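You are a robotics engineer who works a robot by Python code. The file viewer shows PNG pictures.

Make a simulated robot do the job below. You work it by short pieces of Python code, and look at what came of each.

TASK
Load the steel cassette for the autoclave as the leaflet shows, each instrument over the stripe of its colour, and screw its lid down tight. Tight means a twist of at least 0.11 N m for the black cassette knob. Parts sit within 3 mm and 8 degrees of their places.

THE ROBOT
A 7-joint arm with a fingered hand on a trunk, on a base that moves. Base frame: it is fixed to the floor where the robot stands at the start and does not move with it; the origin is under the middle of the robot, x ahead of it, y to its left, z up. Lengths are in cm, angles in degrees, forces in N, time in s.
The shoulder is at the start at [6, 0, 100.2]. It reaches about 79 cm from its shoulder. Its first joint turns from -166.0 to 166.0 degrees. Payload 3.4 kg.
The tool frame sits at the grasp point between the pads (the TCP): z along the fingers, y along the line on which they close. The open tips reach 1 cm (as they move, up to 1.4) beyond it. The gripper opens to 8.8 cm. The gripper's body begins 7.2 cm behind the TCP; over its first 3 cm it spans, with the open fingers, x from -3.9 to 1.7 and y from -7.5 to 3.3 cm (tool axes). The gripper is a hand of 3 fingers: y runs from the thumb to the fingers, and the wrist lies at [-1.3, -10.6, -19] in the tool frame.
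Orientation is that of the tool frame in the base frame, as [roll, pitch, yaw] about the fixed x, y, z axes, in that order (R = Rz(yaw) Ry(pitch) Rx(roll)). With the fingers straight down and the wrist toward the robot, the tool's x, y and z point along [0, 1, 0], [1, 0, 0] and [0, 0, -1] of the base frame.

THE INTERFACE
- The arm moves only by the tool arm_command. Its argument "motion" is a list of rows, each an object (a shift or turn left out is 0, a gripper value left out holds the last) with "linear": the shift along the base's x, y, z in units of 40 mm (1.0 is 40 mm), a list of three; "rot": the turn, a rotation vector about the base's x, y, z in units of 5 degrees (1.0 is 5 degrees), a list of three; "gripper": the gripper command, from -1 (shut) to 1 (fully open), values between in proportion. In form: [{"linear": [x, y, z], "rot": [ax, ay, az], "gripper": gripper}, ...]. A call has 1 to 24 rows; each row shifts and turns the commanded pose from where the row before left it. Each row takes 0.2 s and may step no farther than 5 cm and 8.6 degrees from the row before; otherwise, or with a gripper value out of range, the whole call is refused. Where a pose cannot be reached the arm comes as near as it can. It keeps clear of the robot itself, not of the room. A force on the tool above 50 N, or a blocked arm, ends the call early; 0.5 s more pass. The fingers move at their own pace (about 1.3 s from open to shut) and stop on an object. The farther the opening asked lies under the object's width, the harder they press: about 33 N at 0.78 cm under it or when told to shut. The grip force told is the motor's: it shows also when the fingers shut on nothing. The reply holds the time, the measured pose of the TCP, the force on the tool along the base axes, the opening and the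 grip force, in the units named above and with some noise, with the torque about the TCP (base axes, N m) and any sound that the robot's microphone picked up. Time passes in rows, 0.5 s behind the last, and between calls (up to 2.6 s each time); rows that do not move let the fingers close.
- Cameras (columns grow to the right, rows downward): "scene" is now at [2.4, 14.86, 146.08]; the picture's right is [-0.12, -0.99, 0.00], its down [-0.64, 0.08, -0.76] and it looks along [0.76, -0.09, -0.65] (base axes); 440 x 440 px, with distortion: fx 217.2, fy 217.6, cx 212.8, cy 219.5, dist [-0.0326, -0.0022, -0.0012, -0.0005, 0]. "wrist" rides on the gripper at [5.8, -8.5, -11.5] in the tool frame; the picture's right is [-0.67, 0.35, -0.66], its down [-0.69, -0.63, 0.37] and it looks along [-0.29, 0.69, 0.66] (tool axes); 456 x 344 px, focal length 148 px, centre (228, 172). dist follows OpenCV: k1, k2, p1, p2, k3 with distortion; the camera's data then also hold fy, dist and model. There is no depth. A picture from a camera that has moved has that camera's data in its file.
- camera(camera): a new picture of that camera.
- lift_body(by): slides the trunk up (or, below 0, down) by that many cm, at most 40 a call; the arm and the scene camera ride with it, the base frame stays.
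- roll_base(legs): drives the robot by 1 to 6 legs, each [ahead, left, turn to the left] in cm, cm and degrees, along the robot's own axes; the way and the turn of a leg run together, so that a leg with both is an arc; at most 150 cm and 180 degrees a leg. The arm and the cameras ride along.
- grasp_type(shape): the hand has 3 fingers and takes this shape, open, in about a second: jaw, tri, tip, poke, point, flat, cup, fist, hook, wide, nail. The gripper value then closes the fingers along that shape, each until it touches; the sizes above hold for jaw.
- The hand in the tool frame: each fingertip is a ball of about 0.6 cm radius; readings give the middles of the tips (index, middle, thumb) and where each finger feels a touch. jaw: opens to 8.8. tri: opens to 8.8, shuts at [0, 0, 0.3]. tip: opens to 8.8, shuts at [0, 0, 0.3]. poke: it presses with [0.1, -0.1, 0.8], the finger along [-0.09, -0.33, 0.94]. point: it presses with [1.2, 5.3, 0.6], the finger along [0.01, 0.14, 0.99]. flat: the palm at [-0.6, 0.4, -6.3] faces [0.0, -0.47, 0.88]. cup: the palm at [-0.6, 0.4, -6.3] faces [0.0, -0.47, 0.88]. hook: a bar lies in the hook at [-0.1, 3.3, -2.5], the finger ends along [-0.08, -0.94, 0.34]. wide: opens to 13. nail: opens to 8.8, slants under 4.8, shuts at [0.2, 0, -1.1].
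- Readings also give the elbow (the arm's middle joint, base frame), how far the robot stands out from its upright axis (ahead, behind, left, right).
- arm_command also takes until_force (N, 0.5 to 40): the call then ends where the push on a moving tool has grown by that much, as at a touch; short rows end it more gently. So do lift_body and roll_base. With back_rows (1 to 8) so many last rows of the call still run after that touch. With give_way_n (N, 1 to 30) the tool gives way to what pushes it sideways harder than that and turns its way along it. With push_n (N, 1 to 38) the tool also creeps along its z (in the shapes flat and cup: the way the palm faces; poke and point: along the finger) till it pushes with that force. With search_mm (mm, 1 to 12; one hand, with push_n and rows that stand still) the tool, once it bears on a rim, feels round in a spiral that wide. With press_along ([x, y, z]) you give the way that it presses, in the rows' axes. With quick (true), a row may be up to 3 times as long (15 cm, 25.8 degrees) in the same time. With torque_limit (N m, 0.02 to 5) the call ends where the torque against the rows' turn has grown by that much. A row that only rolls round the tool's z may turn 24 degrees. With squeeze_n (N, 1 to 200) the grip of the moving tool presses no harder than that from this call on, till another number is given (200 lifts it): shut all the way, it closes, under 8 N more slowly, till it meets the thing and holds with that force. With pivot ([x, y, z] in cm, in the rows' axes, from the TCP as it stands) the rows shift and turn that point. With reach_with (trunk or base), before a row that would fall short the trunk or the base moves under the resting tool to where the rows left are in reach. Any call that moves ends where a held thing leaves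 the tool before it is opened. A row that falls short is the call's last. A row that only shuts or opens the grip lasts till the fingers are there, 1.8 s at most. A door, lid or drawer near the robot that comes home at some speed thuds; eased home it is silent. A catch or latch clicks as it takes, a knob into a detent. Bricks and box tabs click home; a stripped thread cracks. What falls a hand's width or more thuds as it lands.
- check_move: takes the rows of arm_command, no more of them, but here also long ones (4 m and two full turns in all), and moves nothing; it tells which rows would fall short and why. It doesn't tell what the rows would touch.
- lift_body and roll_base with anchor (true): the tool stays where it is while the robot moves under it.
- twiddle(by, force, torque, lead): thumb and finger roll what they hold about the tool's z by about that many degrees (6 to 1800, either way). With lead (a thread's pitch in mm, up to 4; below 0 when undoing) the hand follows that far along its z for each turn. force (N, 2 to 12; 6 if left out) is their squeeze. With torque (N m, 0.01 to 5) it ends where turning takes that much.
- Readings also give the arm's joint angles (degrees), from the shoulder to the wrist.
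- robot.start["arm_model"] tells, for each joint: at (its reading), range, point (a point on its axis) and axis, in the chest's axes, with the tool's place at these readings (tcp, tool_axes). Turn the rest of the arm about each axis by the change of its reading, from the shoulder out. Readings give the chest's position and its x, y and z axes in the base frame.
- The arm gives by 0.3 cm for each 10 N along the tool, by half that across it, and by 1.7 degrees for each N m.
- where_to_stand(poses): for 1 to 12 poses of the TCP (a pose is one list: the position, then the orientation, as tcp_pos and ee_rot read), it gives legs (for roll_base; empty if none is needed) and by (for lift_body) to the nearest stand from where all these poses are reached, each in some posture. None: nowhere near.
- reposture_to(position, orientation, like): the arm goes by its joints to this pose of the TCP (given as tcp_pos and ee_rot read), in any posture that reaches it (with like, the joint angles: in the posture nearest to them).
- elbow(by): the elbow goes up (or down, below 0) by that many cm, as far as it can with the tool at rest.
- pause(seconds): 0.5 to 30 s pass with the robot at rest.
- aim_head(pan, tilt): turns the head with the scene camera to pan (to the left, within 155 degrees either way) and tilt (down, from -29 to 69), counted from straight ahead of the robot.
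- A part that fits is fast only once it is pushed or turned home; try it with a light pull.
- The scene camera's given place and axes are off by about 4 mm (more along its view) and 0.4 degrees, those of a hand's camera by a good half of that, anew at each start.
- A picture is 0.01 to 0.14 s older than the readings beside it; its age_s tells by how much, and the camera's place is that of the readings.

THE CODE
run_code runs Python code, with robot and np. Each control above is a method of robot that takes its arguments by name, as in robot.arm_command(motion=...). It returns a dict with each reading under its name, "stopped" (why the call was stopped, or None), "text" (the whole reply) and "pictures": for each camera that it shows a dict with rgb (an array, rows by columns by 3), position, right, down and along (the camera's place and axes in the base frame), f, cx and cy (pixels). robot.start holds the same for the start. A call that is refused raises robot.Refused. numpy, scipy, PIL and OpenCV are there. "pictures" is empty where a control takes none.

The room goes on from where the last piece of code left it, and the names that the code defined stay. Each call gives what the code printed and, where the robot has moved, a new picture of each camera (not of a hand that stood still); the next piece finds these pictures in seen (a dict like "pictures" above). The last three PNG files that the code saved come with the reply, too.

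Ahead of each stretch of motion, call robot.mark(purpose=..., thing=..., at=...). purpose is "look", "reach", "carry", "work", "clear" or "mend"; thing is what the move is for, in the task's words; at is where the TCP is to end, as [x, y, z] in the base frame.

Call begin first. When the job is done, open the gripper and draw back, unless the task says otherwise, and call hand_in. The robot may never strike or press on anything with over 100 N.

Request:
begin()

```text
The code runs in /workdir/runs/start0.
t: 0.0
tcp_pos: [34.86, -10.3, 121.92]
ee_rot: [179.9, 0.0, 90.0]
wrist_force: [-0.1, -0.4, 0.3]
torque: [0.0, 0.02, -0.03]
width: 8.74
gripper_force: 0.0
shape: jaw
fingertips: [[0.41, 4.89, 0.25], [-0.91, 5.01, 0.27], [-0.02, -5.04, 0.08]]
joint angles: [26.4, -20.2, -3.7, 87.5, 16.6, 80.1, -28.3]
elbow: [0.67, 2.38, 125.86]
trunk travel left (down, up): [-47.5, 11.5]
robot x, y, heading: [0.01, -0.2, 0.1]
stands out: [41.2, 24.5, 23.8, 23.6]
chest position: [-0.09, 0.06, 100.25]
chest axes: [[1.0, 0.0, 0.0007], [0.0, 1.0, -0.0004], [-0.0007, 0.0004, 1.0]]
head pan, tilt: [-6.7, 40.4]
at 0 s; pictures: scene, wrist
```

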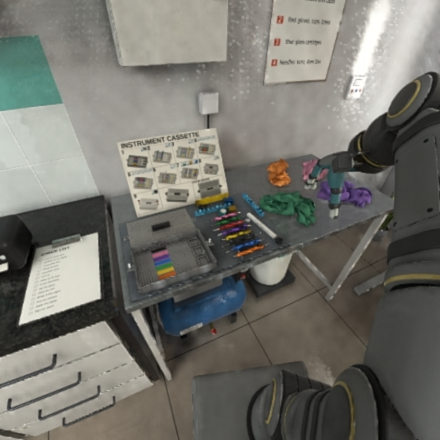

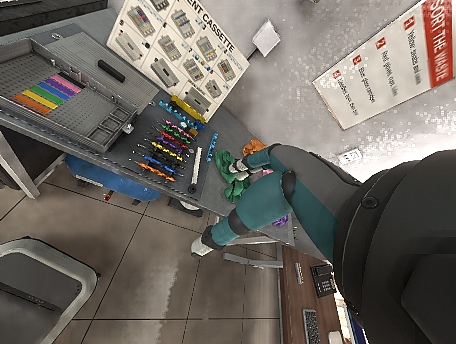

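```python
from PIL import Image
import cv2, json
s=robot.start
print({k:v for k,v in s.items() if k not in('pictures','text')})
for c,p in s['pictures'].items():
    print(c,{k:v for k,v in p.items() if k!='rgb'})
def up(p,box=None,k=3,name='a.png'):
    im=Image.fromarray(p['rgb'] if isinstance(p,dict) else p)
    if box: im=im.crop(box)
    im=im.resize((int(im.width*k),int(im.height*k)),Image.LANCZOS); im.save(name)
up(s['pictures']['scene'],(100,110,320,320),5,'a.png')
up(s['pictures']['wrist'],(0,0,260,220),4,'b.png')
```

```text
{'stopped': None, 't': 0.0, 'tcp_pos': [34.86, -10.3, 121.92], 'ee_rot': [179.9, 0.0, 90.0], 'wrist_force': [-0.1, -0.4, 0.3], 'torque': [0.0, 0.02, -0.03], 'width': 8.74, 'gripper_force': 0.0, 'shape': 'jaw', 'fingertips': [[0.41, 4.89, 0.25], [-0.91, 5.01, 0.27], [-0.02, -5.04, 0.08]], 'joint angles': [26.4, -20.2, -3.7, 87.5, 16.6, 80.1, -28.3], 'elbow': [0.67, 2.38, 125.86], 'trunk travel left (down, up)': [-47.5, 11.5], 'robot x, y, heading': [0.01, -0.2, 0.1], 'stands out': [41.2, 24.5, 23.8, 23.6], 'chest position': [-0.09, 0.06, 100.25], 'chest axes': [[1.0, 0.0, 0.0007], [0.0, 1.0, -0.0004], [-0.0007, 0.0004, 1.0]], 'head pan, tilt': [-6.7, 40.4], 'arm_model': {'at': [26.39, -20.17, -3.68, 87.46, 16.62, 80.12, -28.27], 'range': [[-164.0, 164.0], [-84.0, 118.0], [-147.0, 147.0], [2.0, 147.0], [-164.0, 164.0], [-115.0, 115.0], [-172.0, 172.0]], 'point': [[6.06, -0.04, -15.32], [6.07, -0.04, 0.03], [3.67, 1.15, 7.37], [0.83, 2.31, 25.66], [7.57, -1.73, 32.64], [24.39, -11.59, 40.76], [28.6, -11.59, 35.17]], 'axis': [[-0.0007, 0.0004, -1.0], [0.4445, 0.8958, 0.0001], [-0.3082, 0.1528, 0.939], [0.4976, 0.8671, 0.0222], [0.7963, -0.4668, 0.3846], [0.3785, 0.8806, 0.2851], [0.6014, 0.0002, -0.7989]], 'slides': [False, False, False, False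, False, False, False], 'tcp': [34.97, -10.32, 21.78], 'tool_axes': [[0.0002, 1.0, 0.0004], [1.0, -0.0002, -0.0005], [-0.0005, 0.0004, -1.0]]}}
scene {'position': array([  2.4 ,  14.86, 146.08]), 'right': array([-1.174e-01, -9.931e-01,  4.000e-04]), 'down': array([-0.6428,  0.0757, -0.7623]), 'along': array([ 0.757 , -0.0897, -0.6473]), 'f': 217.2, 'cx': 212.8, 'cy': 219.5, 'fy': 217.6, 'dist': array([-0.0326, -0.0022, -0.0012, -0.0005,  0.    ]), 'model': 'radial', 'age_s': 0.024}
wrist {'position': array([ 26.2 ,  -4.2 , 133.49]), 'right': array([ 0.3473, -0.6698,  0.6563]), 'down': array([-0.6306, -0.6848, -0.3653]), 'along': array([ 0.6941, -0.287 , -0.6602]), 'f': 148.4, 'cx': 228.0, 'cy': 172.0, 'age_s': 0.038}
at 0 s; pictures: a.png, b.png
```

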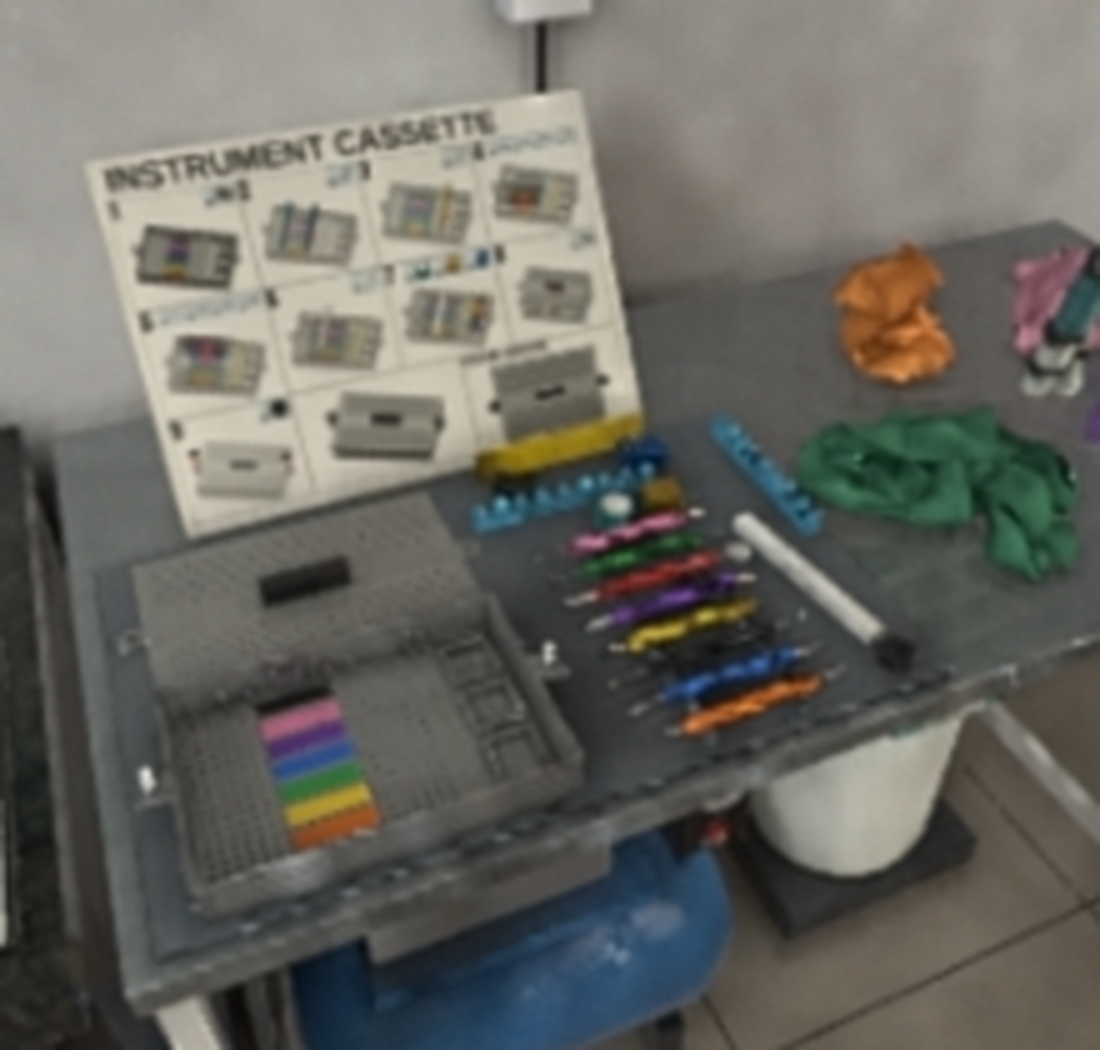

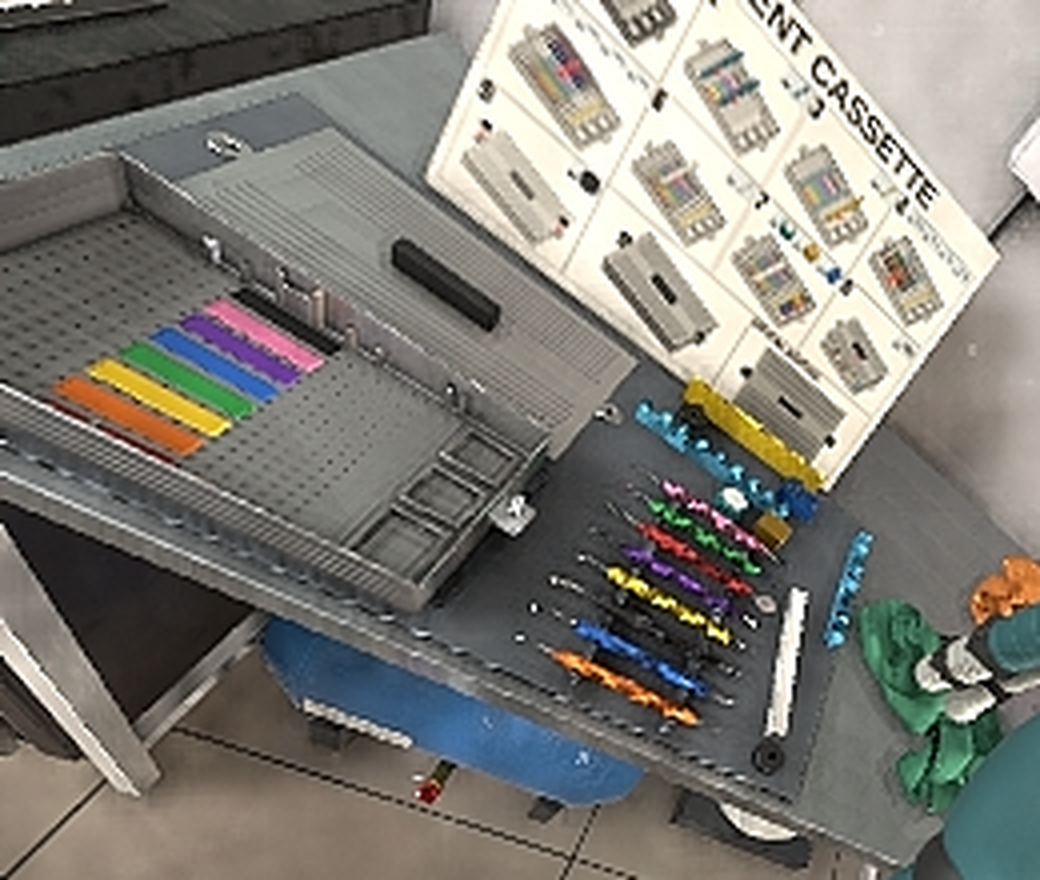

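```python
from scipy.spatial.transform import Rotation as Rot
def ray(p,u,v):
    if 'dist' in p and p.get('dist') is not None:
        K=np.array([[p['f'],0,p['cx']],[0,p.get('fy',p['f']),p['cy']],[0,0,1]])
        x,y=cv2.undistortPoints(np.array([[[u,v]]],float),K,np.array(p['dist'],float))[0,0]
    else:
        x=(u-p['cx'])/p['f'];y=(v-p['cy'])/p['f']
    d=x*np.array(p['right'])+y*np.array(p['down'])+np.array(p['along'])
    return np.array(p['position'],float),d/np.linalg.norm(d)
def proj(p,X):
    X=np.atleast_2d(np.array(X,float))-p['position']
    c=np.stack([X@p['right'],X@p['down'],X@p['along']],1)
    x=c[:,0]/c[:,2];y=c[:,1]/c[:,2]
    if 'dist' in p and p.get('dist') is not None:
        k1,k2,p1,p2,k3=p['dist'];r2=x*x+y*y
        f=1+k1*r2+k2*r2*r2+k3*r2**3
        x,y=x*f+2*p1*x*y+p2*(r2+2*x*x),y*f+p1*(r2+2*y*y)+2*p2*x*y
    return np.stack([x*p['f']+p['cx'],y*p.get('fy',p['f'])+p['cy']],1)
def onz(p,u,v,z):
    o,d=ray(p,u,v);return o+d*(z-o[2])/d[2]
def tri(obs):
    A=np.zeros((3,3));b=np.zeros(3);L=[]
    for p,u,v in obs:
        o,d=ray(p,u,v);M=np.eye(3)-np.outer(d,d);A+=M;b+=M@o;L.append((o,M))
    X=np.linalg.solve(A,b)
    return X,[round(float(np.linalg.norm(M@(X-o))),2) for o,M in L]
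def avg(cam,n=8):
    ps=[robot.camera(camera=cam)['pictures'][cam] for i in range(n)]
    p=dict(ps[-1]);p['rgb']=np.mean([q['rgb'].astype(float) for q in ps],0).round().astype(np.uint8)
    for k in('position','right','down','along'):p[k]=np.mean([q[k] for q in ps],0)
    p['all']=ps
    return p
S0=avg('scene');W0=avg('wrist')
print([q['position'] for q in S0['all']][:3],np.std([q['rgb'].astype(float) for q in S0['all']],0).mean(),np.std([q['rgb'].astype(float) for q in W0['all']],0).mean())
def sp(x,y):return (S0,100+x/5-.5,110+y/5-.5)
def wp(x,y):return (W0,x/4-.5,y/4-.5)
for n,a,b in [('knob',(895,650),(768,755)),('orangeL',(682,728),(553,655)),('orangeR',(822,682),(697,718)),('studR',(548,652),(517,505)),('white',(617,505),(735,497)),('handle',(305,578),(446,280)),('leaf BL',(188,535),(425,180)),('leaf TR',(582,92),(1000,256))]:
    print(n,tri([sp(*a),wp(*b)]))
up(S0,(100,110,320,320),5,'a.png')
up(W0,(90,0,260,130),7,'b.png')
```

```text
[array([  2.4 ,  14.86, 146.08]), array([  2.4 ,  14.86, 146.08]), array([  2.4 ,  14.86, 146.08])] 0.6980464941820199 4.6906120250952394
knob (array([ 51.50077195, -13.53968855,  92.9543485 ]), [0.1, 0.1])
orangeL (array([46.74865332,  2.15126875, 92.49075316]), [0.0, 0.0])
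orangeR (array([49.81474987, -7.7258604 , 92.6084595 ]), [0.36, 0.36])
studR (array([51.59146835, 10.23898528, 95.47998459]), [0.01, 0.01])
white (array([68.50571079,  3.10483163, 93.93671478]), [0.14, 0.14])
handle (array([63.49698451, 26.92868667, 93.1089664 ]), [0.04, 0.04])
leaf BL (array([72.18029985, 37.04779508, 90.77640022]), [0.17, 0.17])
leaf TR (array([ 95.88858461,   2.50660059, 116.37884044]), [0.12, 0.12])
at 0 s; pictures: a.png, b.png
```

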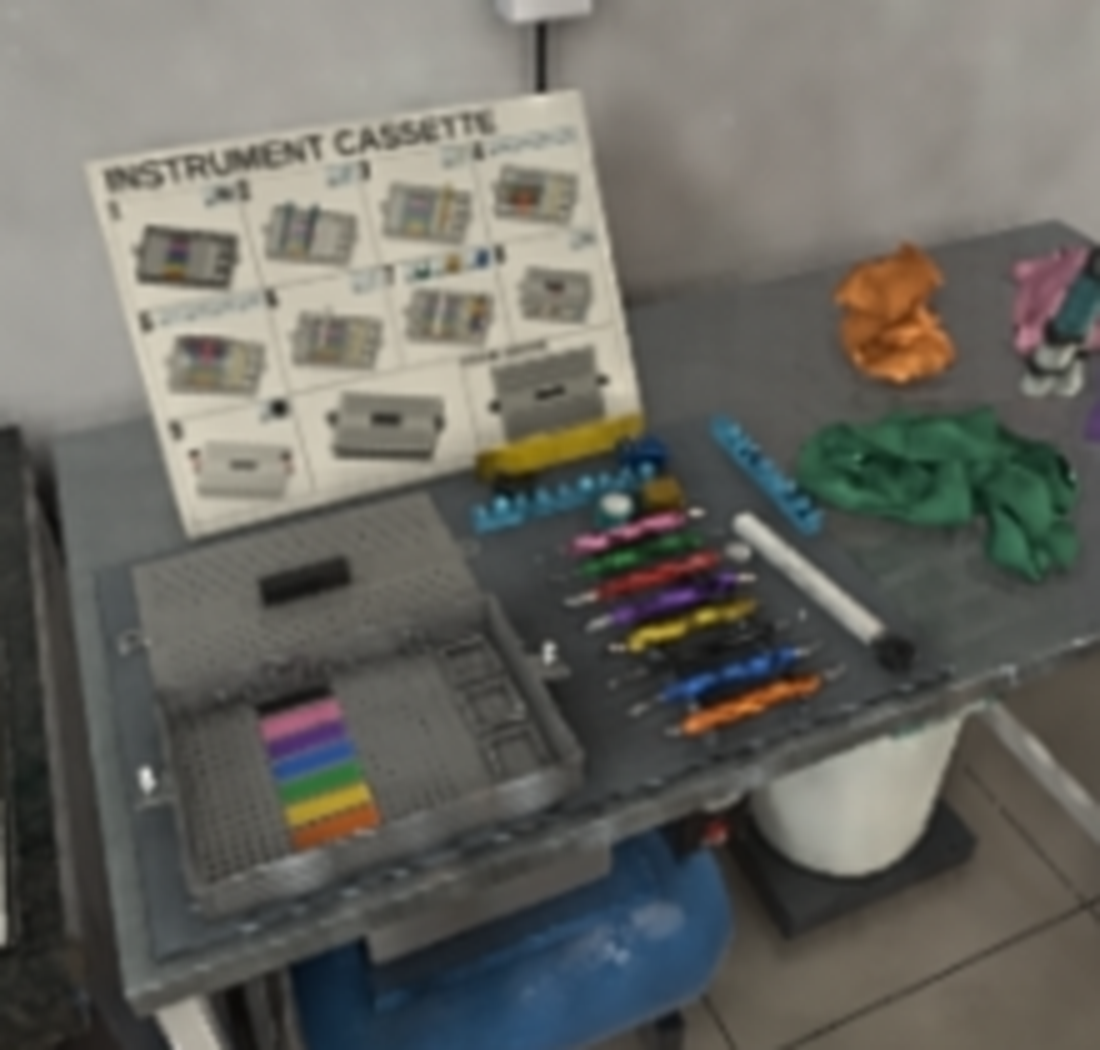

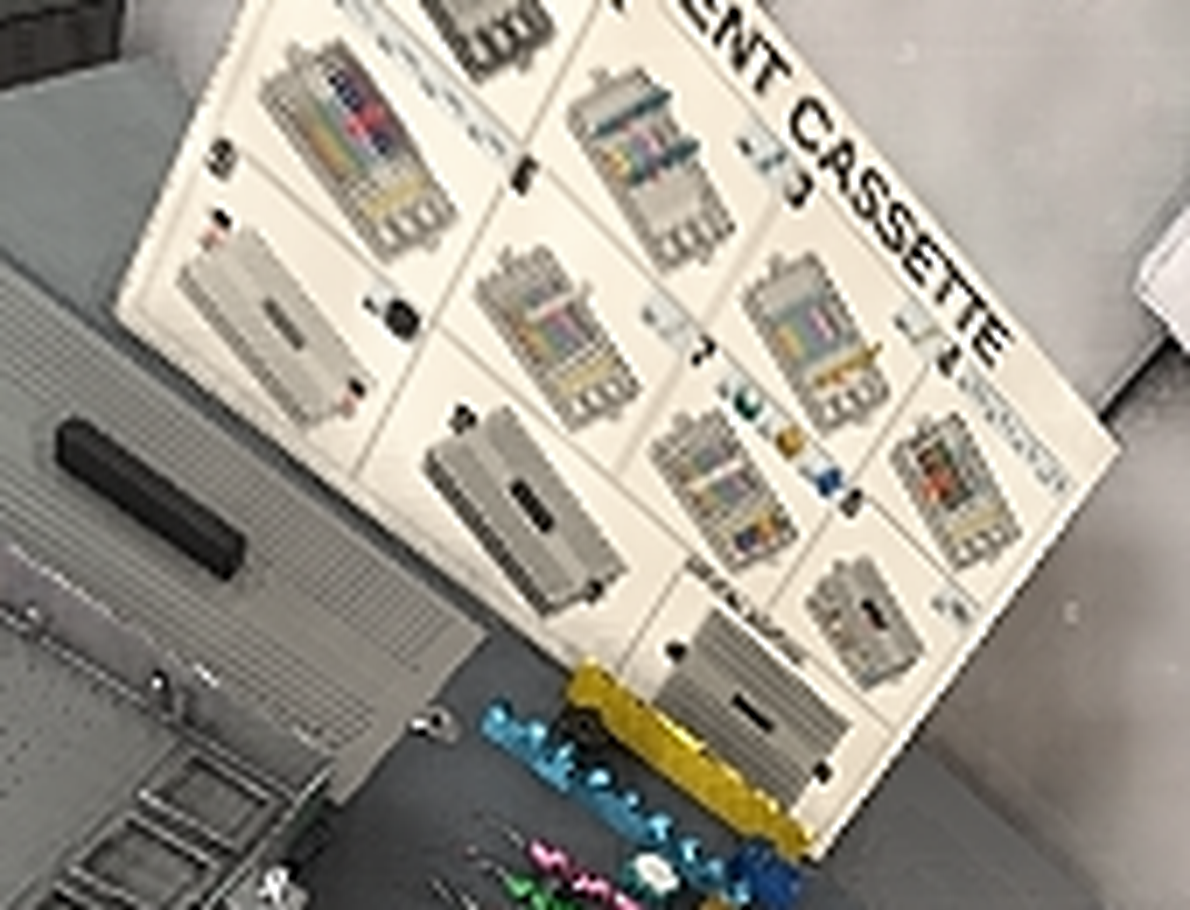

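```python
from PIL import ImageDraw
def plane(p,O,ex,ey,w,h,k,interp=cv2.INTER_CUBIC):
    # O top-left corner, ex right, ey down, w,h cm, k px/cm
    xs=(np.arange(int(w*k))+.5)/k;ys=(np.arange(int(h*k))+.5)/k
    X=np.array(O,float)[None,None]+xs[None,:,None]*np.array(ex,float)+ys[:,None,None]*np.array(ey,float)
    uv=proj(p,X.reshape(-1,3)).reshape(len(ys),len(xs),2).astype(np.float32)
    beh=((X-p['position'])@p['along'])<0.5
    uv[beh]=-10
    return cv2.remap(p['rgb'],uv[...,0],uv[...,1],interp)
def top(p,z,x0,x1,y0,y1,k=16,name=None,grid=5,gam=1.0):
    im=plane(p,[x1,y1,z],[0,-1,0],[-1,0,0],y1-y0,x1-x0,k)
    if gam!=1: im=(255*(im/255.)**gam).astype(np.uint8)
    im=Image.fromarray(im);d=ImageDraw.Draw(im)
    if grid:
        for x in np.arange(np.ceil(x0/grid)*grid,x1,grid):
            d.text((2,(x1-x)*k-5),'%g'%x,fill=(255,255,0))
            for y in np.arange(np.ceil(y0/grid)*grid,y1,grid):
                u,v=(y1-y)*k,(x1-x)*k
                d.line([u-3,v,u+3,v],fill=(255,255,0));d.line([u,v-3,u,v+3],fill=(255,255,0))
        for y in np.arange(np.ceil(y0/grid)*grid,y1,grid):
            d.text(((y1-y)*k-5,2),'%g'%y,fill=(255,255,0))
    if name: im.save(name)
    return im
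top(S0,92,28,88,-25,50,15,'a.png',gam=.8);top(W0,92,28,88,-25,50,15,'b.png',gam=.8)
```

```text
at 0 s; pictures: a.png, b.png
```

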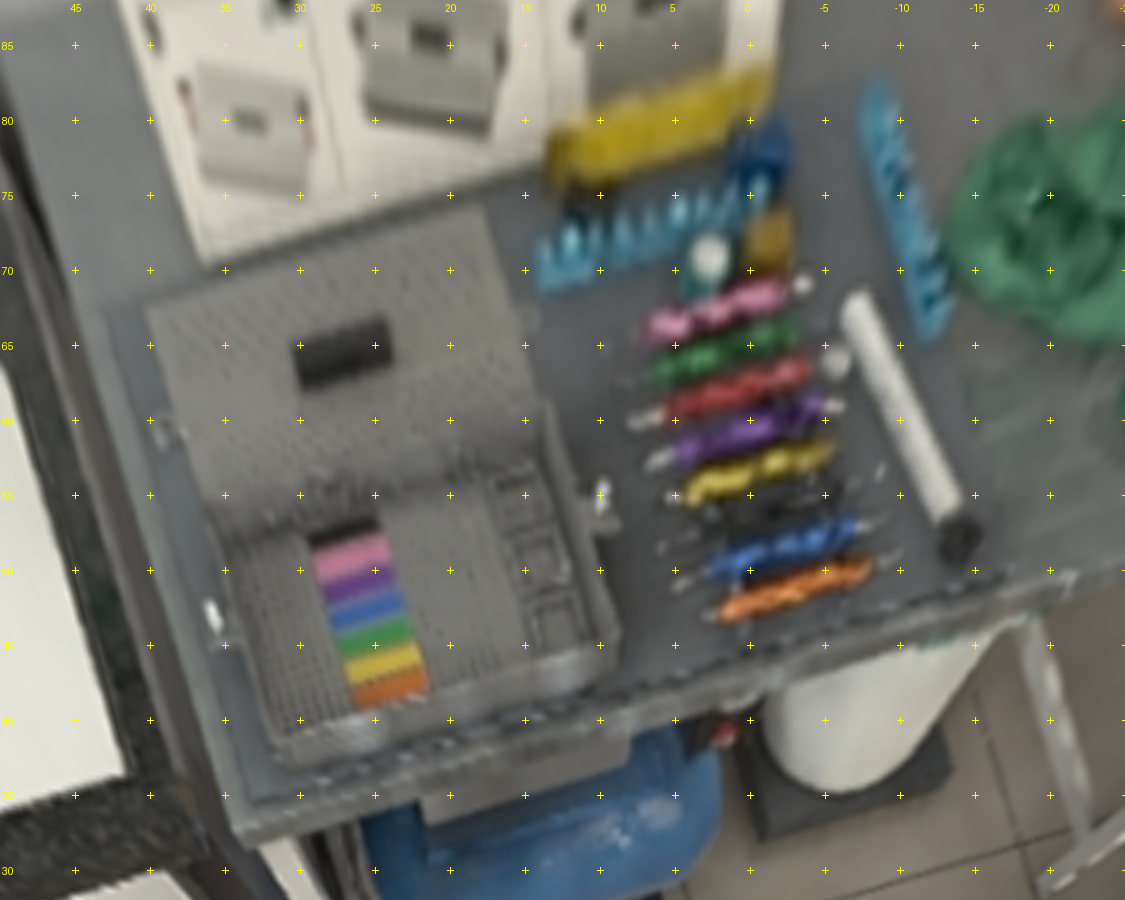

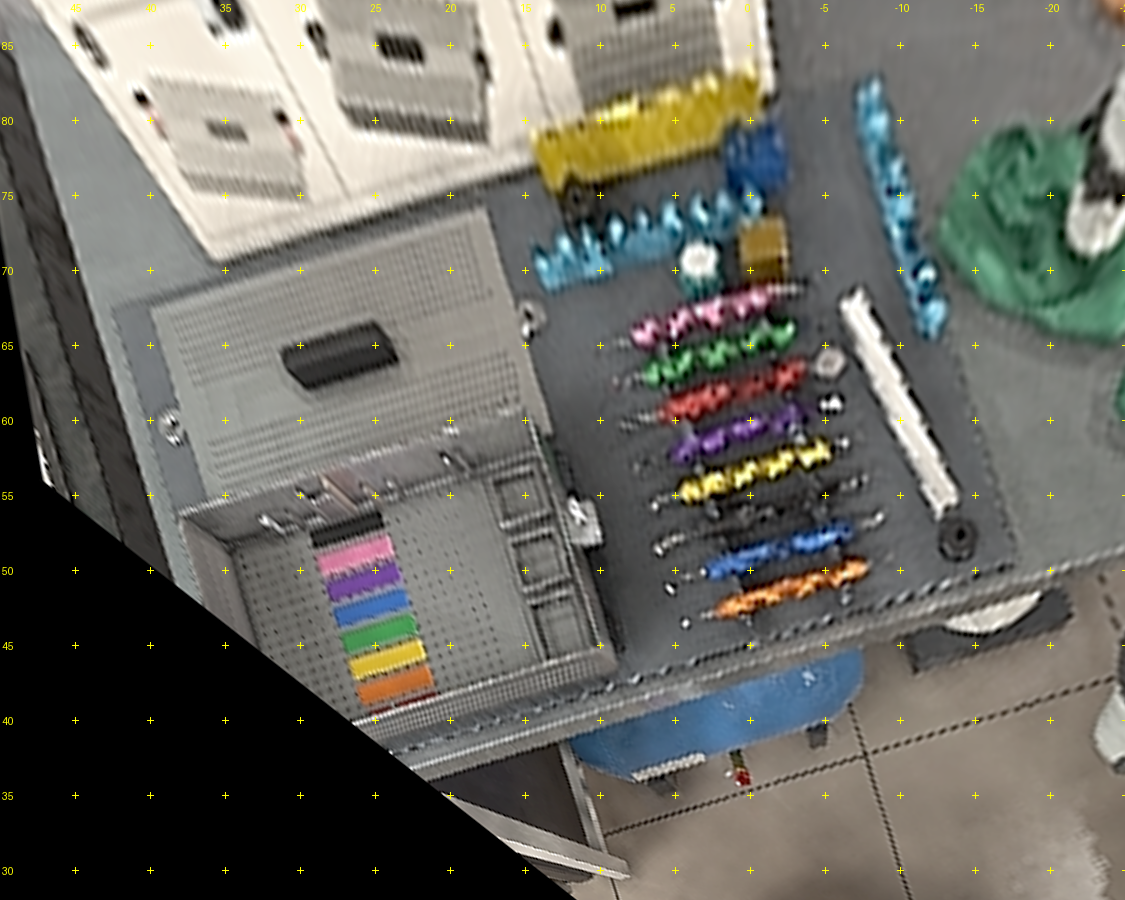

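```python
TH=17.4
def tf(th=None):
    a=np.radians(TH if th is None else th);return np.array([np.cos(a),np.sin(a),0]),np.array([-np.sin(a),np.cos(a),0])
Fw,Lf=tf();Up=np.array([0,0,1.])
def Rof(e):return Rot.from_euler('xyz',e,degrees=True)
def Rd(head,pitch=0,roll=0):
    # fingers down, tool y heading 'head' (deg); pitch about tool x, roll about tool y
    return Rot.from_euler('xyz',[180,0,90+head],degrees=True)*Rot.from_euler('x',pitch,degrees=True)*Rot.from_euler('y',roll,degrees=True)
def eul(R):return [round(float(v),2) for v in R.as_euler('xyz',degrees=True)]
last=dict(robot.start);LOG=[]
def cur():return np.array(last['tcp_pos'],float),Rof(last['ee_rot'])
def show(r,full=False):
    global last
    if 'tcp_pos' in r: last=r
    LOG.append(r)
    if full: print(r['text'])
    else:
        ex={k:v for k,v in r.items() if k not in('stopped','t','tcp_pos','ee_rot','wrist_force','torque','width','gripper_force','shape','fingertips','joint angles','elbow','trunk travel left (down, up)','robot x, y, heading','stands out','chest position','chest axes','head pan, tilt','text','pictures')}
        print('t',r.get('t'),'stop',r['stopped'],'p',r.get('tcp_pos'),'r',r.get('ee_rot'),'F',r.get('wrist_force'),'T',r.get('torque'),'w',r.get('width'),'gf',r.get('gripper_force'),'\n   tips',r.get('fingertips'),'q',r.get('joint angles'),ex if ex else '')
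    return r
def g_of(w):return float(np.clip(w/4.4-1,-1,1))
def path_rows(wps,step=4.0,rstep=7.0,g=None,start=None,ease=True,blend=2.0):
    # wps: list of (pos,R or None); smooth path sampled into rows
    p0,R0=start if start else cur()
    P=[p0];Rs=[R0]
    for p,R in wps:
        P.append(np.array(p,float) if p is not None else P[-1]);Rs.append(R if R is not None else Rs[-1])
    dp=[];dr=[];cost=[]
    pts=[P[0]];rs=[Rs[0]];cs=[0.]
    for i in range(1,len(P)):
        rv=(Rs[i]*Rs[i-1].inv()).as_rotvec()
        c=max(np.linalg.norm(P[i]-P[i-1])/step,np.degrees(np.linalg.norm(rv))/rstep,1e-6)
        cs.append(cs[-1]+c)
    tot=cs[-1]
    n=max(1,int(np.ceil(tot+(1.0 if ease and tot>1.5 else 0)-1e-6)))
    w=np.ones(n)
    if ease and n>2: w[0]=.55;w[-1]=.45
    s=np.concatenate([[0],np.cumsum(w)]);s=s/s[-1]*tot
    def at(c):
        i=min(max(np.searchsorted(cs,c),1),len(P)-1);f=(c-cs[i-1])/(cs[i]-cs[i-1])
        rv=(Rs[i]*Rs[i-1].inv()).as_rotvec()
        return P[i-1]+f*(P[i]-P[i-1]),Rot.from_rotvec(rv*f)*Rs[i-1]
    S=[at(c) for c in s];rows=[]
    for a,b in zip(S[:-1],S[1:]):
        r={'linear':[float(v) for v in (b[0]-a[0])/4],'rot':[float(v) for v in np.degrees((b[1]*a[1].inv()).as_rotvec())/5]}
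        rows.append(r)
    if g is not None: rows[0]['gripper']=g
    return rows
PICS=[]
def run(rows,full=False,**kw):
    for i in range(0,len(rows),24):
        r=show(robot.arm_command(motion=rows[i:i+24],**kw),full)
        if r['stopped']:break
    return r
def go(wps,step=4.0,rstep=7.0,g=None,hold=0,full=False,**kw):
    return run(path_rows(wps,step,rstep,g)+[{}]*hold,full,**kw)
def chk(wps,start=None):
    p0,R0=start if start else cur();rows=[]
    for p,R in wps:
        p=np.array(p,float);R=R if R is not None else R0
        rows.append({'linear':[float(v) for v in (p-p0)/4],'rot':[float(v) for v in np.degrees((R*R0.inv()).as_rotvec())/5]});p0,R0=p,R
    print(robot.check_move(motion=rows)['text'])
chk([([66,6,106],Rd(TH)),([71.3,6.5,93.5],Rd(TH)),([69,6.5,104],Rd(TH)),([45,29,104],Rd(TH+90)),([45,29,94],Rd(TH+90)),([45,29,104],Rd(TH+90)),([74,-10,104],Rd(TH+90)),([74,-10,93],Rd(TH+90))])
print(robot.where_to_stand(poses=[[71.3,6.5,93.5]+eul(Rd(TH)),[45,29,94]+eul(Rd(TH+90)),[74,-10,93]+eul(Rd(TH+90)),[45,29,94]+eul(Rd(TH)),[47,-3,93]+eul(Rd(TH)),[64,27,94]+eul(Rd(TH))])['text'])
for uv in[(121,66),(229,61),(208,112)]:
    print([onz(S0,*uv,z).round(1) for z in(125,130,135,140)])
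up(S0,(280,60,440,260),5,'a.png')
```

```text
would fall short: row 3, 7, 8 (row 3: the arm is stretched; short by 2.3 cm and 0.0 degrees; no clear posture reaches the last pose from here; it does with the base 30.0 cm ahead and 0.0 to the left; with reach_with the robot looks for a place from which the rows are in reach)
fingertips at the last pose, as now bent (base frame): [[72.1, -5.4, 92.8], [73.4, -4.9, 92.7], [75.5, -14.7, 93.0]]
legs: [[37.5, -22.5, 0.0], [0.0, 0.0, 30.0]]
by: -10.0
[array([274.8,  75.9, 125. ]), array([210.2,  61.4, 130. ]), array([145.6,  46.9, 135. ]), array([ 81. ,  32.5, 140. ])]
[array([313.6, -41.4, 125. ]), array([239.8, -28.1, 130. ]), array([166. , -14.7, 135. ]), array([ 92.2,  -1.4, 140. ])]
[array([ 87.2,   6.6, 125. ]), array([ 67.1,   8.5, 130. ]), array([ 47. ,  10.5, 135. ]), array([ 26.9,  12.5, 140. ])]
at 0 s; pictures: scene, wrist, a.png
```

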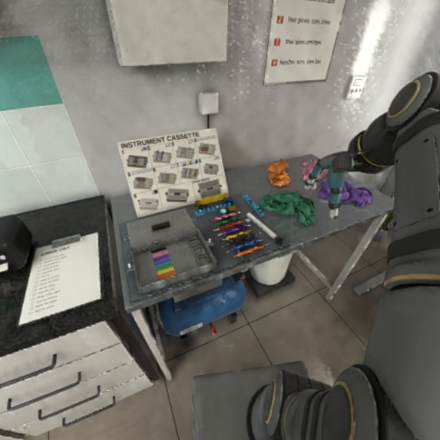

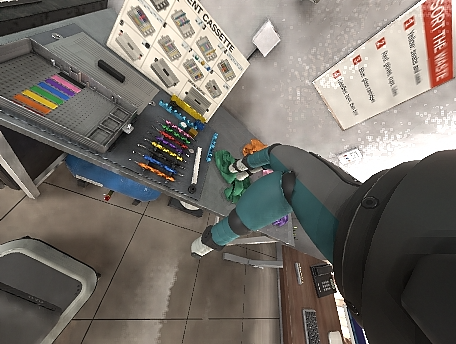

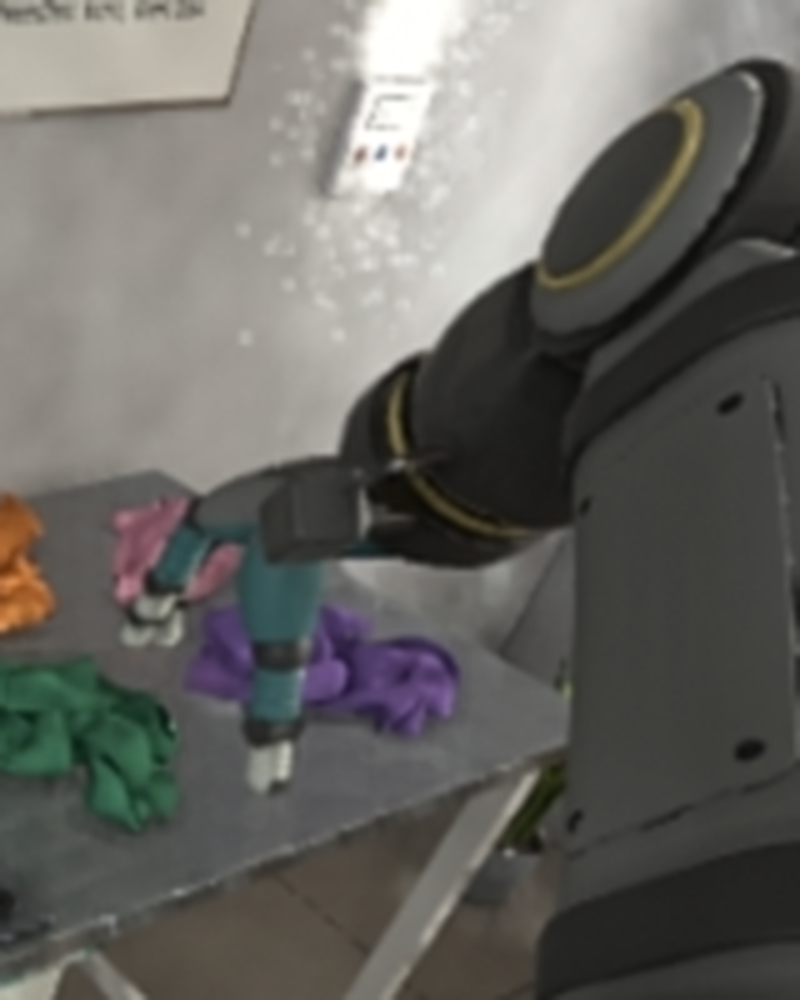

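```python
AM=robot.start['arm_model']
from scipy.optimize import least_squares
qa=np.array(AM['at']);PT=np.array(AM['point']);AX=np.array(AM['axis']);AX/=np.linalg.norm(AX,axis=1)[:,None]
RG=np.array(AM['range'])
def fk(q):
    R=np.eye(3);t=np.zeros(3);pts=[]
    for i in range(7):
        pts.append(R@PT[i]+t)
        Ri=Rot.from_rotvec(AX[i]*np.radians(q[i]-qa[i])).as_matrix()
        t=t+R@(PT[i]-Ri@PT[i]);R=R@Ri
    return R@np.array(AM['tcp'])+t,R@np.array(AM['tool_axes']).T,pts
def ik(p,R,q0,w=0.002):
    Rm=R.as_matrix()
    def f(q):
        a,b,_=fk(q);return np.concatenate([a-p,20*Rot.from_matrix(b@Rm.T).as_rotvec(),w*(q-q0)])
    r=least_squares(f,np.clip(q0,RG[:,0]+1,RG[:,1]-1),bounds=(RG[:,0],RG[:,1]))
    return r.x,np.linalg.norm(r.fun[:6])
def T(f,l,z):return f*Fw+l*Lf+z*Up
def FL(p):p=np.array(p);return np.array([p@Fw,p@Lf,p[2]])
up(S0,(120,230,330,440),5,'a.png');up(W0,(0,130,240,344),4.5,'b.png')
poses={'rackA':(70,-15,93.5,0),'rackB+':(67.6,-31.7,93.5,90),'rackB-':(67.6,-31.7,93.5,-90),'div':(76,-17.6,93.5,0),'casL+':(53,14,94,90),'casL-':(53,14,94,-90),'casR+':(53,2,94,90),'casR-':(53,2,94,-90),'lid':(69,6.6,94,0),'orange':(45.2,-17.3,92.5,0),'orange_up':(45.2,-17.3,102,0),'casfront':(46,11,94,0),'casfront_up':(46,11,103,0),'knob':(45,-28,93,0),'bar':(55,-27,93,100)}
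for f0,l0,zc in[(10,-12,100),(10,-12,105),(13,-12,100),(13,-8,95)]:
    print(f0,l0,zc)
    for n,(f,l,z,h) in poses.items():
        q,e=ik(np.array([f-f0,l-l0,z-zc]),Rd(h),qa);print('  ',n,q.round(),round(e,2))
```

```text
10 -12 100
   rackA [  3.  24.  -3.  90.   9.  29. -12.] 0.0
   rackB+ [  32.   70.   11.   14.   24.  106. -111.] 3.27
   rackB- [ -9.  47. -35.  62. -12.  67.  79.] 0.0
   div [  5.  39.  -4.  68.  12.  37. -15.] 0.0
   casL+ [  2.  21.  29.  97.  30.  52. -82.] 0.0
   casL- [101. -84.  73.  61.  54. 114.  93.] 0.0
   casR+ [  14.   14.   21.  105.   36.   62. -101.] 0.0
   casR- [ 96. -84.  73.  90.  47.  99.  74.] 0.0
   lid [-31.  29. -12.  82. -13.  35.  31.] 0.0
   orange [ 16. -26.  -3. 147.  23.  26. -37.] 0.37
   orange_up [ 23. -34.   3. 135.  20.  45. -30.] 0.0
   casfront [ 45. -49.  74. 127.  42.  40.  10.] 0.0
   casfront_up [ 42. -45.  62. 116.  31.  53.  13.] 0.0
   knob [ 24. -14. -18. 137.  37.  34. -69.] 0.0
   bar [  41.   38.   16.   72.   19.   95. -129.] 0.0
10 -12 105
   rackA [  3.  29.  -3.  94.  13.  21. -16.] 0.0
   rackB+ [  32.   75.   11.   14.   23.  103. -114.] 2.66
   rackB- [-11.  51. -38.  66.  -8.  61.  81.] 0.0
   div [  5.  42.  -4.  72.  14.  30. -17.] 0.0
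   casL+ [  4.  27.  32. 100.  29.  45. -86.] 0.0
   casL- [-59.  47. -22.  66. -11.  94. 131.] 0.0
   casR+ [  16.   20.   24.  108.   36.   55. -105.] 0.0
   casR- [ 93. -84.  81.  94.  47.  92.  79.] 0.0
   lid [-37.  34. -20.  86.  -6.  27.  28.] 0.0
   orange [ -0. -15. -19. 147.  24.  17. -41.] 1.77
   orange_up [ 21. -31.   1. 142.  22.  35. -34.] 0.0
   casfront [-14.   1.  35. 131. -54.  34.  91.] 0.01
   casfront_up [ 43. -47.  68. 123.  36.  46.  12.] 0.0
   knob [ 28.  -6. -15. 141.  55.  28. -89.] 0.0
   bar [  42.   42.   17.   75.   18.   88. -131.] 0.0
13 -12 100
   rackA [  5.  18.  -1.  99.   9.  26. -13.] 0.0
   rackB+ [  33.   70.   11.   14.   24.  110. -112.] 1.48
   rackB- [-12.  39. -35.  74. -16.  63.  82.] 0.0
   div [  6.  32.  -3.  79.  12.  33. -16.] 0.0
   casL+ [  2.  15.  29. 105.  34.  50. -84.] 0.0
   casL- [ 94. -84.  74.  70.  51. 113.  91.] 0.0
   casR+ [  12.    8.   18.  112.   40.   62. -103.] 0.0
   casR- [ 89. -84.  73.  98.  45.  98.  73.] 0.0
   lid [-31.  23.  -8.  91. -20.  33.  38.] 0.0
   orange [ 11. -29.  -9. 147.  15.  32. -32.] 1.99
   orange_up [ 24. -41.   1. 139.  19.  49. -32.] 0.0
   casfront [ 37. -51.  70. 131.  40.  41.  14.] 0.0
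   casfront_up [ 35. -49.  58. 119.  31.  56.  15.] 0.0
   knob [ 22. -20. -23. 141.  32.  35. -69.] 0.0
   bar [  43.   32.   15.   81.   20.   93. -133.] 0.0
13 -8 95
   rackA [ 12.  16.   1.  92.  12.  36. -19.] 0.0
   rackB+ [  37.   65.   11.   14.   24.  111. -113.] 3.93
   rackB- [ -4.  39. -33.  64. -15.  68.  74.] 0.0
   div [ 12.  31.  -2.  70.  13.  43. -20.] 0.0
   casL+ [  4.   8.  24. 103.  36.  62. -86.] 0.0
   casL- [ 95. -83.  65.  75.  49. 115.  80.] 0.0
   casR+ [  13.    3.   13.  107.   38.   74. -103.] 0.0
   casR- [ 92. -79.  67.  99.  39.  97.  65.] 0.0
   lid [-18.  17.   1.  90. -18.  39.  30.] 0.0
   orange [ 23. -34.  -8. 143.  21.  40. -44.] 0.0
   orange_up [ 26. -36.  -5. 127.  18.  58. -36.] 0.0
   casfront [ 29. -47.  54. 131.  30.  46.  12.] 0.0
   casfront_up [ 31. -46.  46. 116.  25.  61.  11.] 0.0
   knob [ 28. -17. -23. 129.  30.  47. -68.] 0.0
   bar [  46.   35.   14.   67.   19.  104. -131.] 0.0
at 0 s; pictures: a.png, b.png
```

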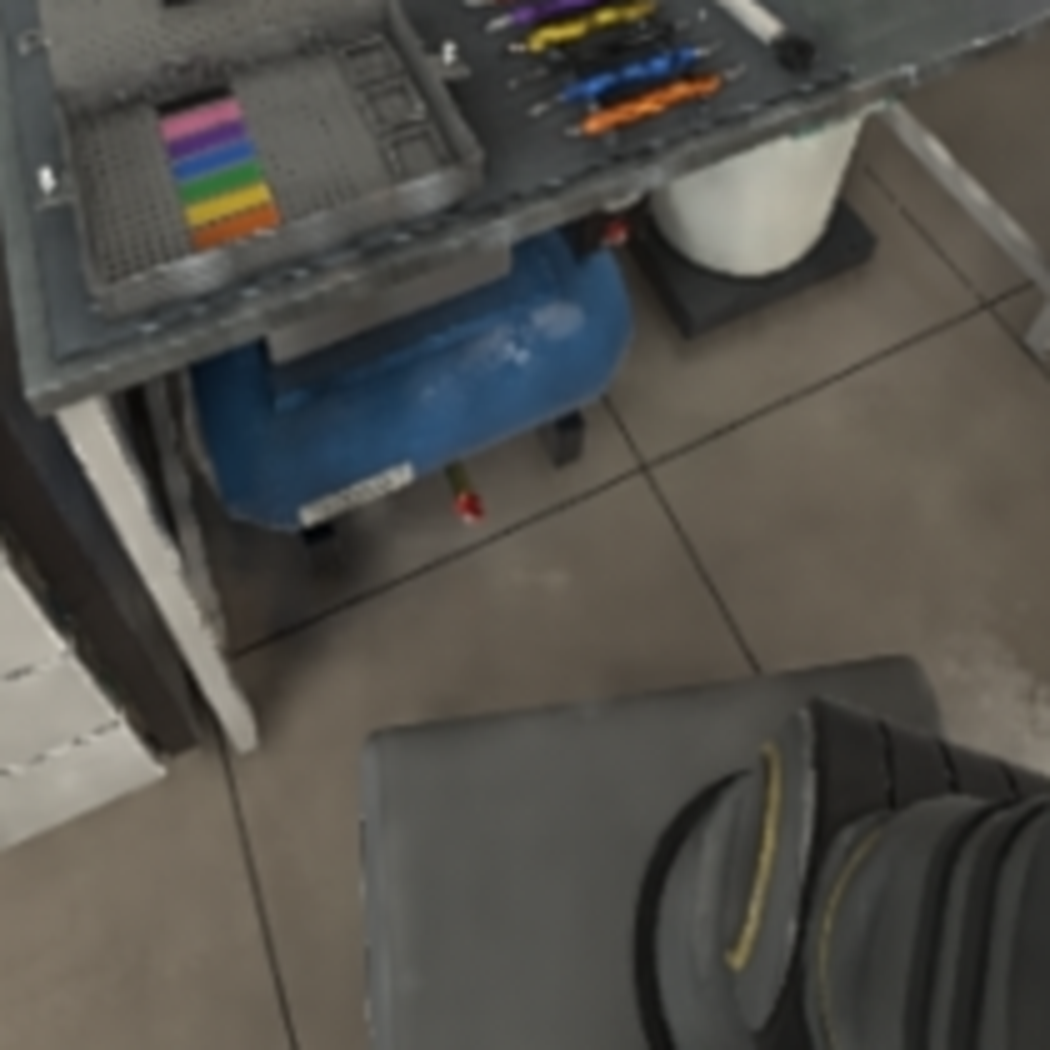

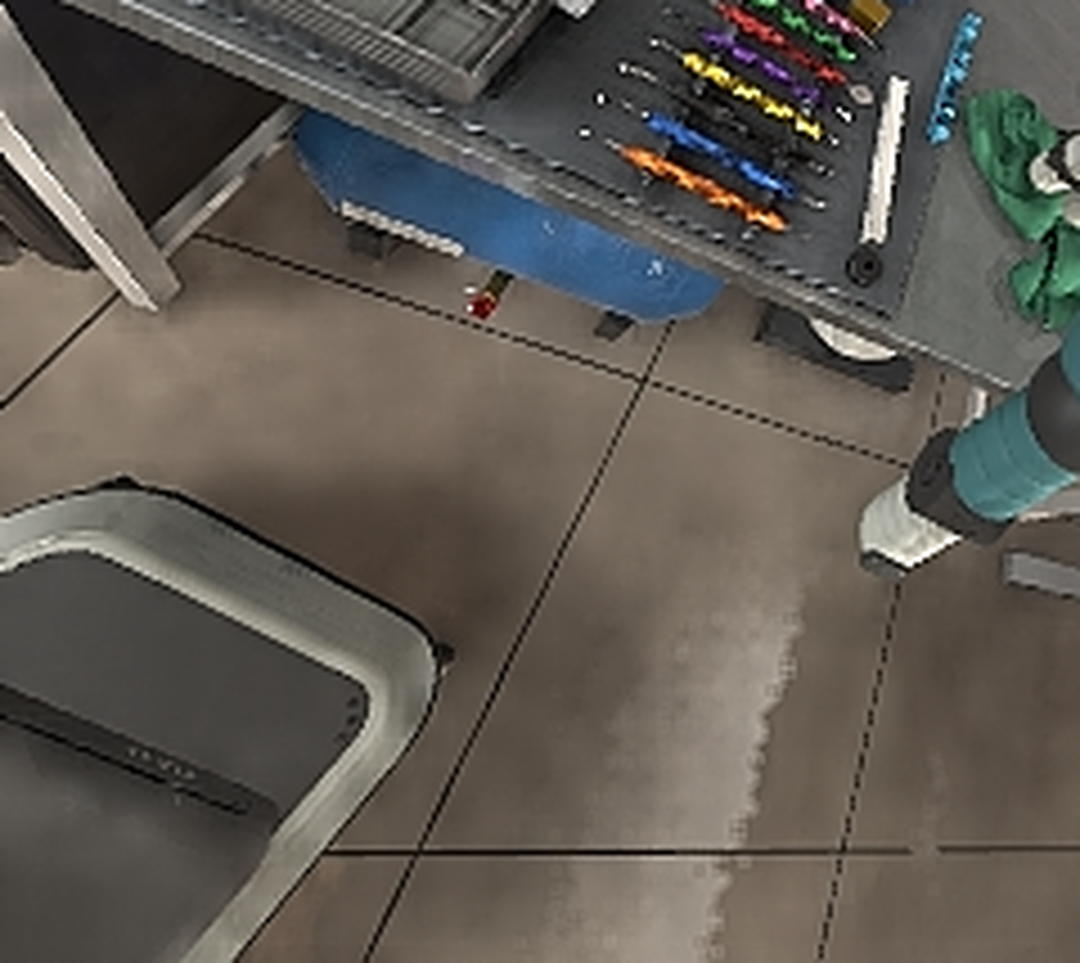

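```python
print(onz(S0,169,380,0), tri([(S0,120+470/5,230+507/5),(W0,483/4.5,130+305/4.5)]))
robot.mark(purpose='reach',thing='blue rack',at=[66,10,105])
r=show(robot.roll_base(legs=[[11.6,-2.9,0]]),True)
```

```text
[37.71678793 35.40469453  0.        ] (array([53.27723535,  8.18821181, 20.50330897]), [0.1, 0.1])
t: 1.7
tcp_pos: [46.25, -13.09, 121.98]
ee_rot: [179.9, 0.1, 90.0]
wrist_force: [-0.3, 0.5, -0.1]
torque: [-0.04, -0.01, 0.0]
width: 8.75
gripper_force: 0.1
shape: jaw
fingertips: [[0.41, 4.89, 0.25], [-0.91, 5.01, 0.27], [-0.02, -5.04, 0.08]]
joint angles: [26.4, -20.2, -3.7, 87.5, 16.6, 80.1, -28.3]
elbow: [12.33, -0.4, 125.92]
trunk travel left (down, up): [-47.5, 11.5]
robot x, y, heading: [11.81, -3.1, 0.0]
stands out: [41.2, 26.7, 26.6, 26.6]
chest position: [11.4, -2.83, 100.17]
chest axes: [[1.0, 0.0, 0.0008], [0.0, 1.0, -0.0005], [-0.0008, 0.0005, 1.0]]
head pan, tilt: [-6.7, 40.4]
at 2 s; pictures: scene, wrist
```

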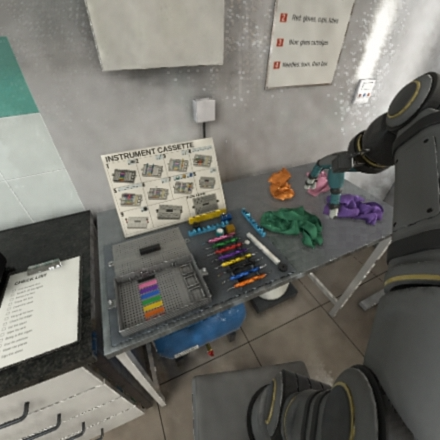

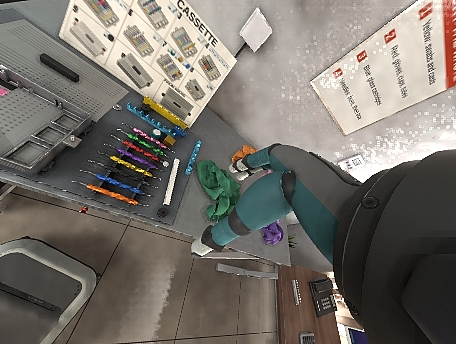

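```python
S1=avg('scene',4);W1=avg('wrist')
robot.mark(purpose='look',thing='steel cassette',at=list(T(53,1,106).round(1)))
go([(T(53,1,106),Rd(TH))],g=g_of(3.2))
W2=avg('wrist');S2=avg('scene',4)
def topf(p,z,f0,f1,l0,l1,k=16,name=None,grid=5,gam=1.0,marks=None):
    im=plane(p,T(f1,l1,z),-Lf,-Fw,l1-l0,f1-f0,k)
    if gam!=1: im=(255*(im/255.)**gam).astype(np.uint8)
    im=Image.fromarray(im);d=ImageDraw.Draw(im)
    if grid:
        for x in np.arange(np.ceil(f0/grid)*grid,f1,grid):
            d.text((2,(f1-x)*k-5),'%g'%x,fill=(255,255,0))
            for y in np.arange(np.ceil(l0/grid)*grid,l1,grid):
                u,v=(l1-y)*k,(f1-x)*k
                d.line([u-2,v,u+2,v],fill=(255,255,0));d.line([u,v-2,u,v+2],fill=(255,255,0))
        for y in np.arange(np.ceil(l0/grid)*grid,l1,grid):
            d.text(((l1-y)*k-5,2),'%g'%y,fill=(255,255,0))
    for m in marks or []:
        u,v=(l1-m[1])*k,(f1-m[0])*k;d.ellipse([u-3,v-3,u+3,v+3],outline=(255,0,0))
    if name: im.save(name)
    return im
topf(W2,92,40,80,-12,26,30,'a.png',gam=.8);topf(W2,92,40,82,-37,-5,28,'b.png',gam=.8);up(W2,None,2.6,'c.png')
```

```text
t 4.9 stop None p [50.52, 16.59, 105.92] r [179.8, -0.2, 107.4] F [0.5, -0.5, 1.0] T [-0.02, 0.0, 0.02] w 3.21 gf 0.0 
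   tips [[0.45, 2.22, 0.28], [-0.84, 2.15, 0.29], [-0.02, -2.22, 0.19]] q [19.9, -21.9, 41.6, 113.7, 14.3, 46.2, 0.7] {"joints allow a turn about the tool's z of": [20.0, -140.0]}
at 5 s; pictures: scene, wrist, a.png, b.png, c.png
```

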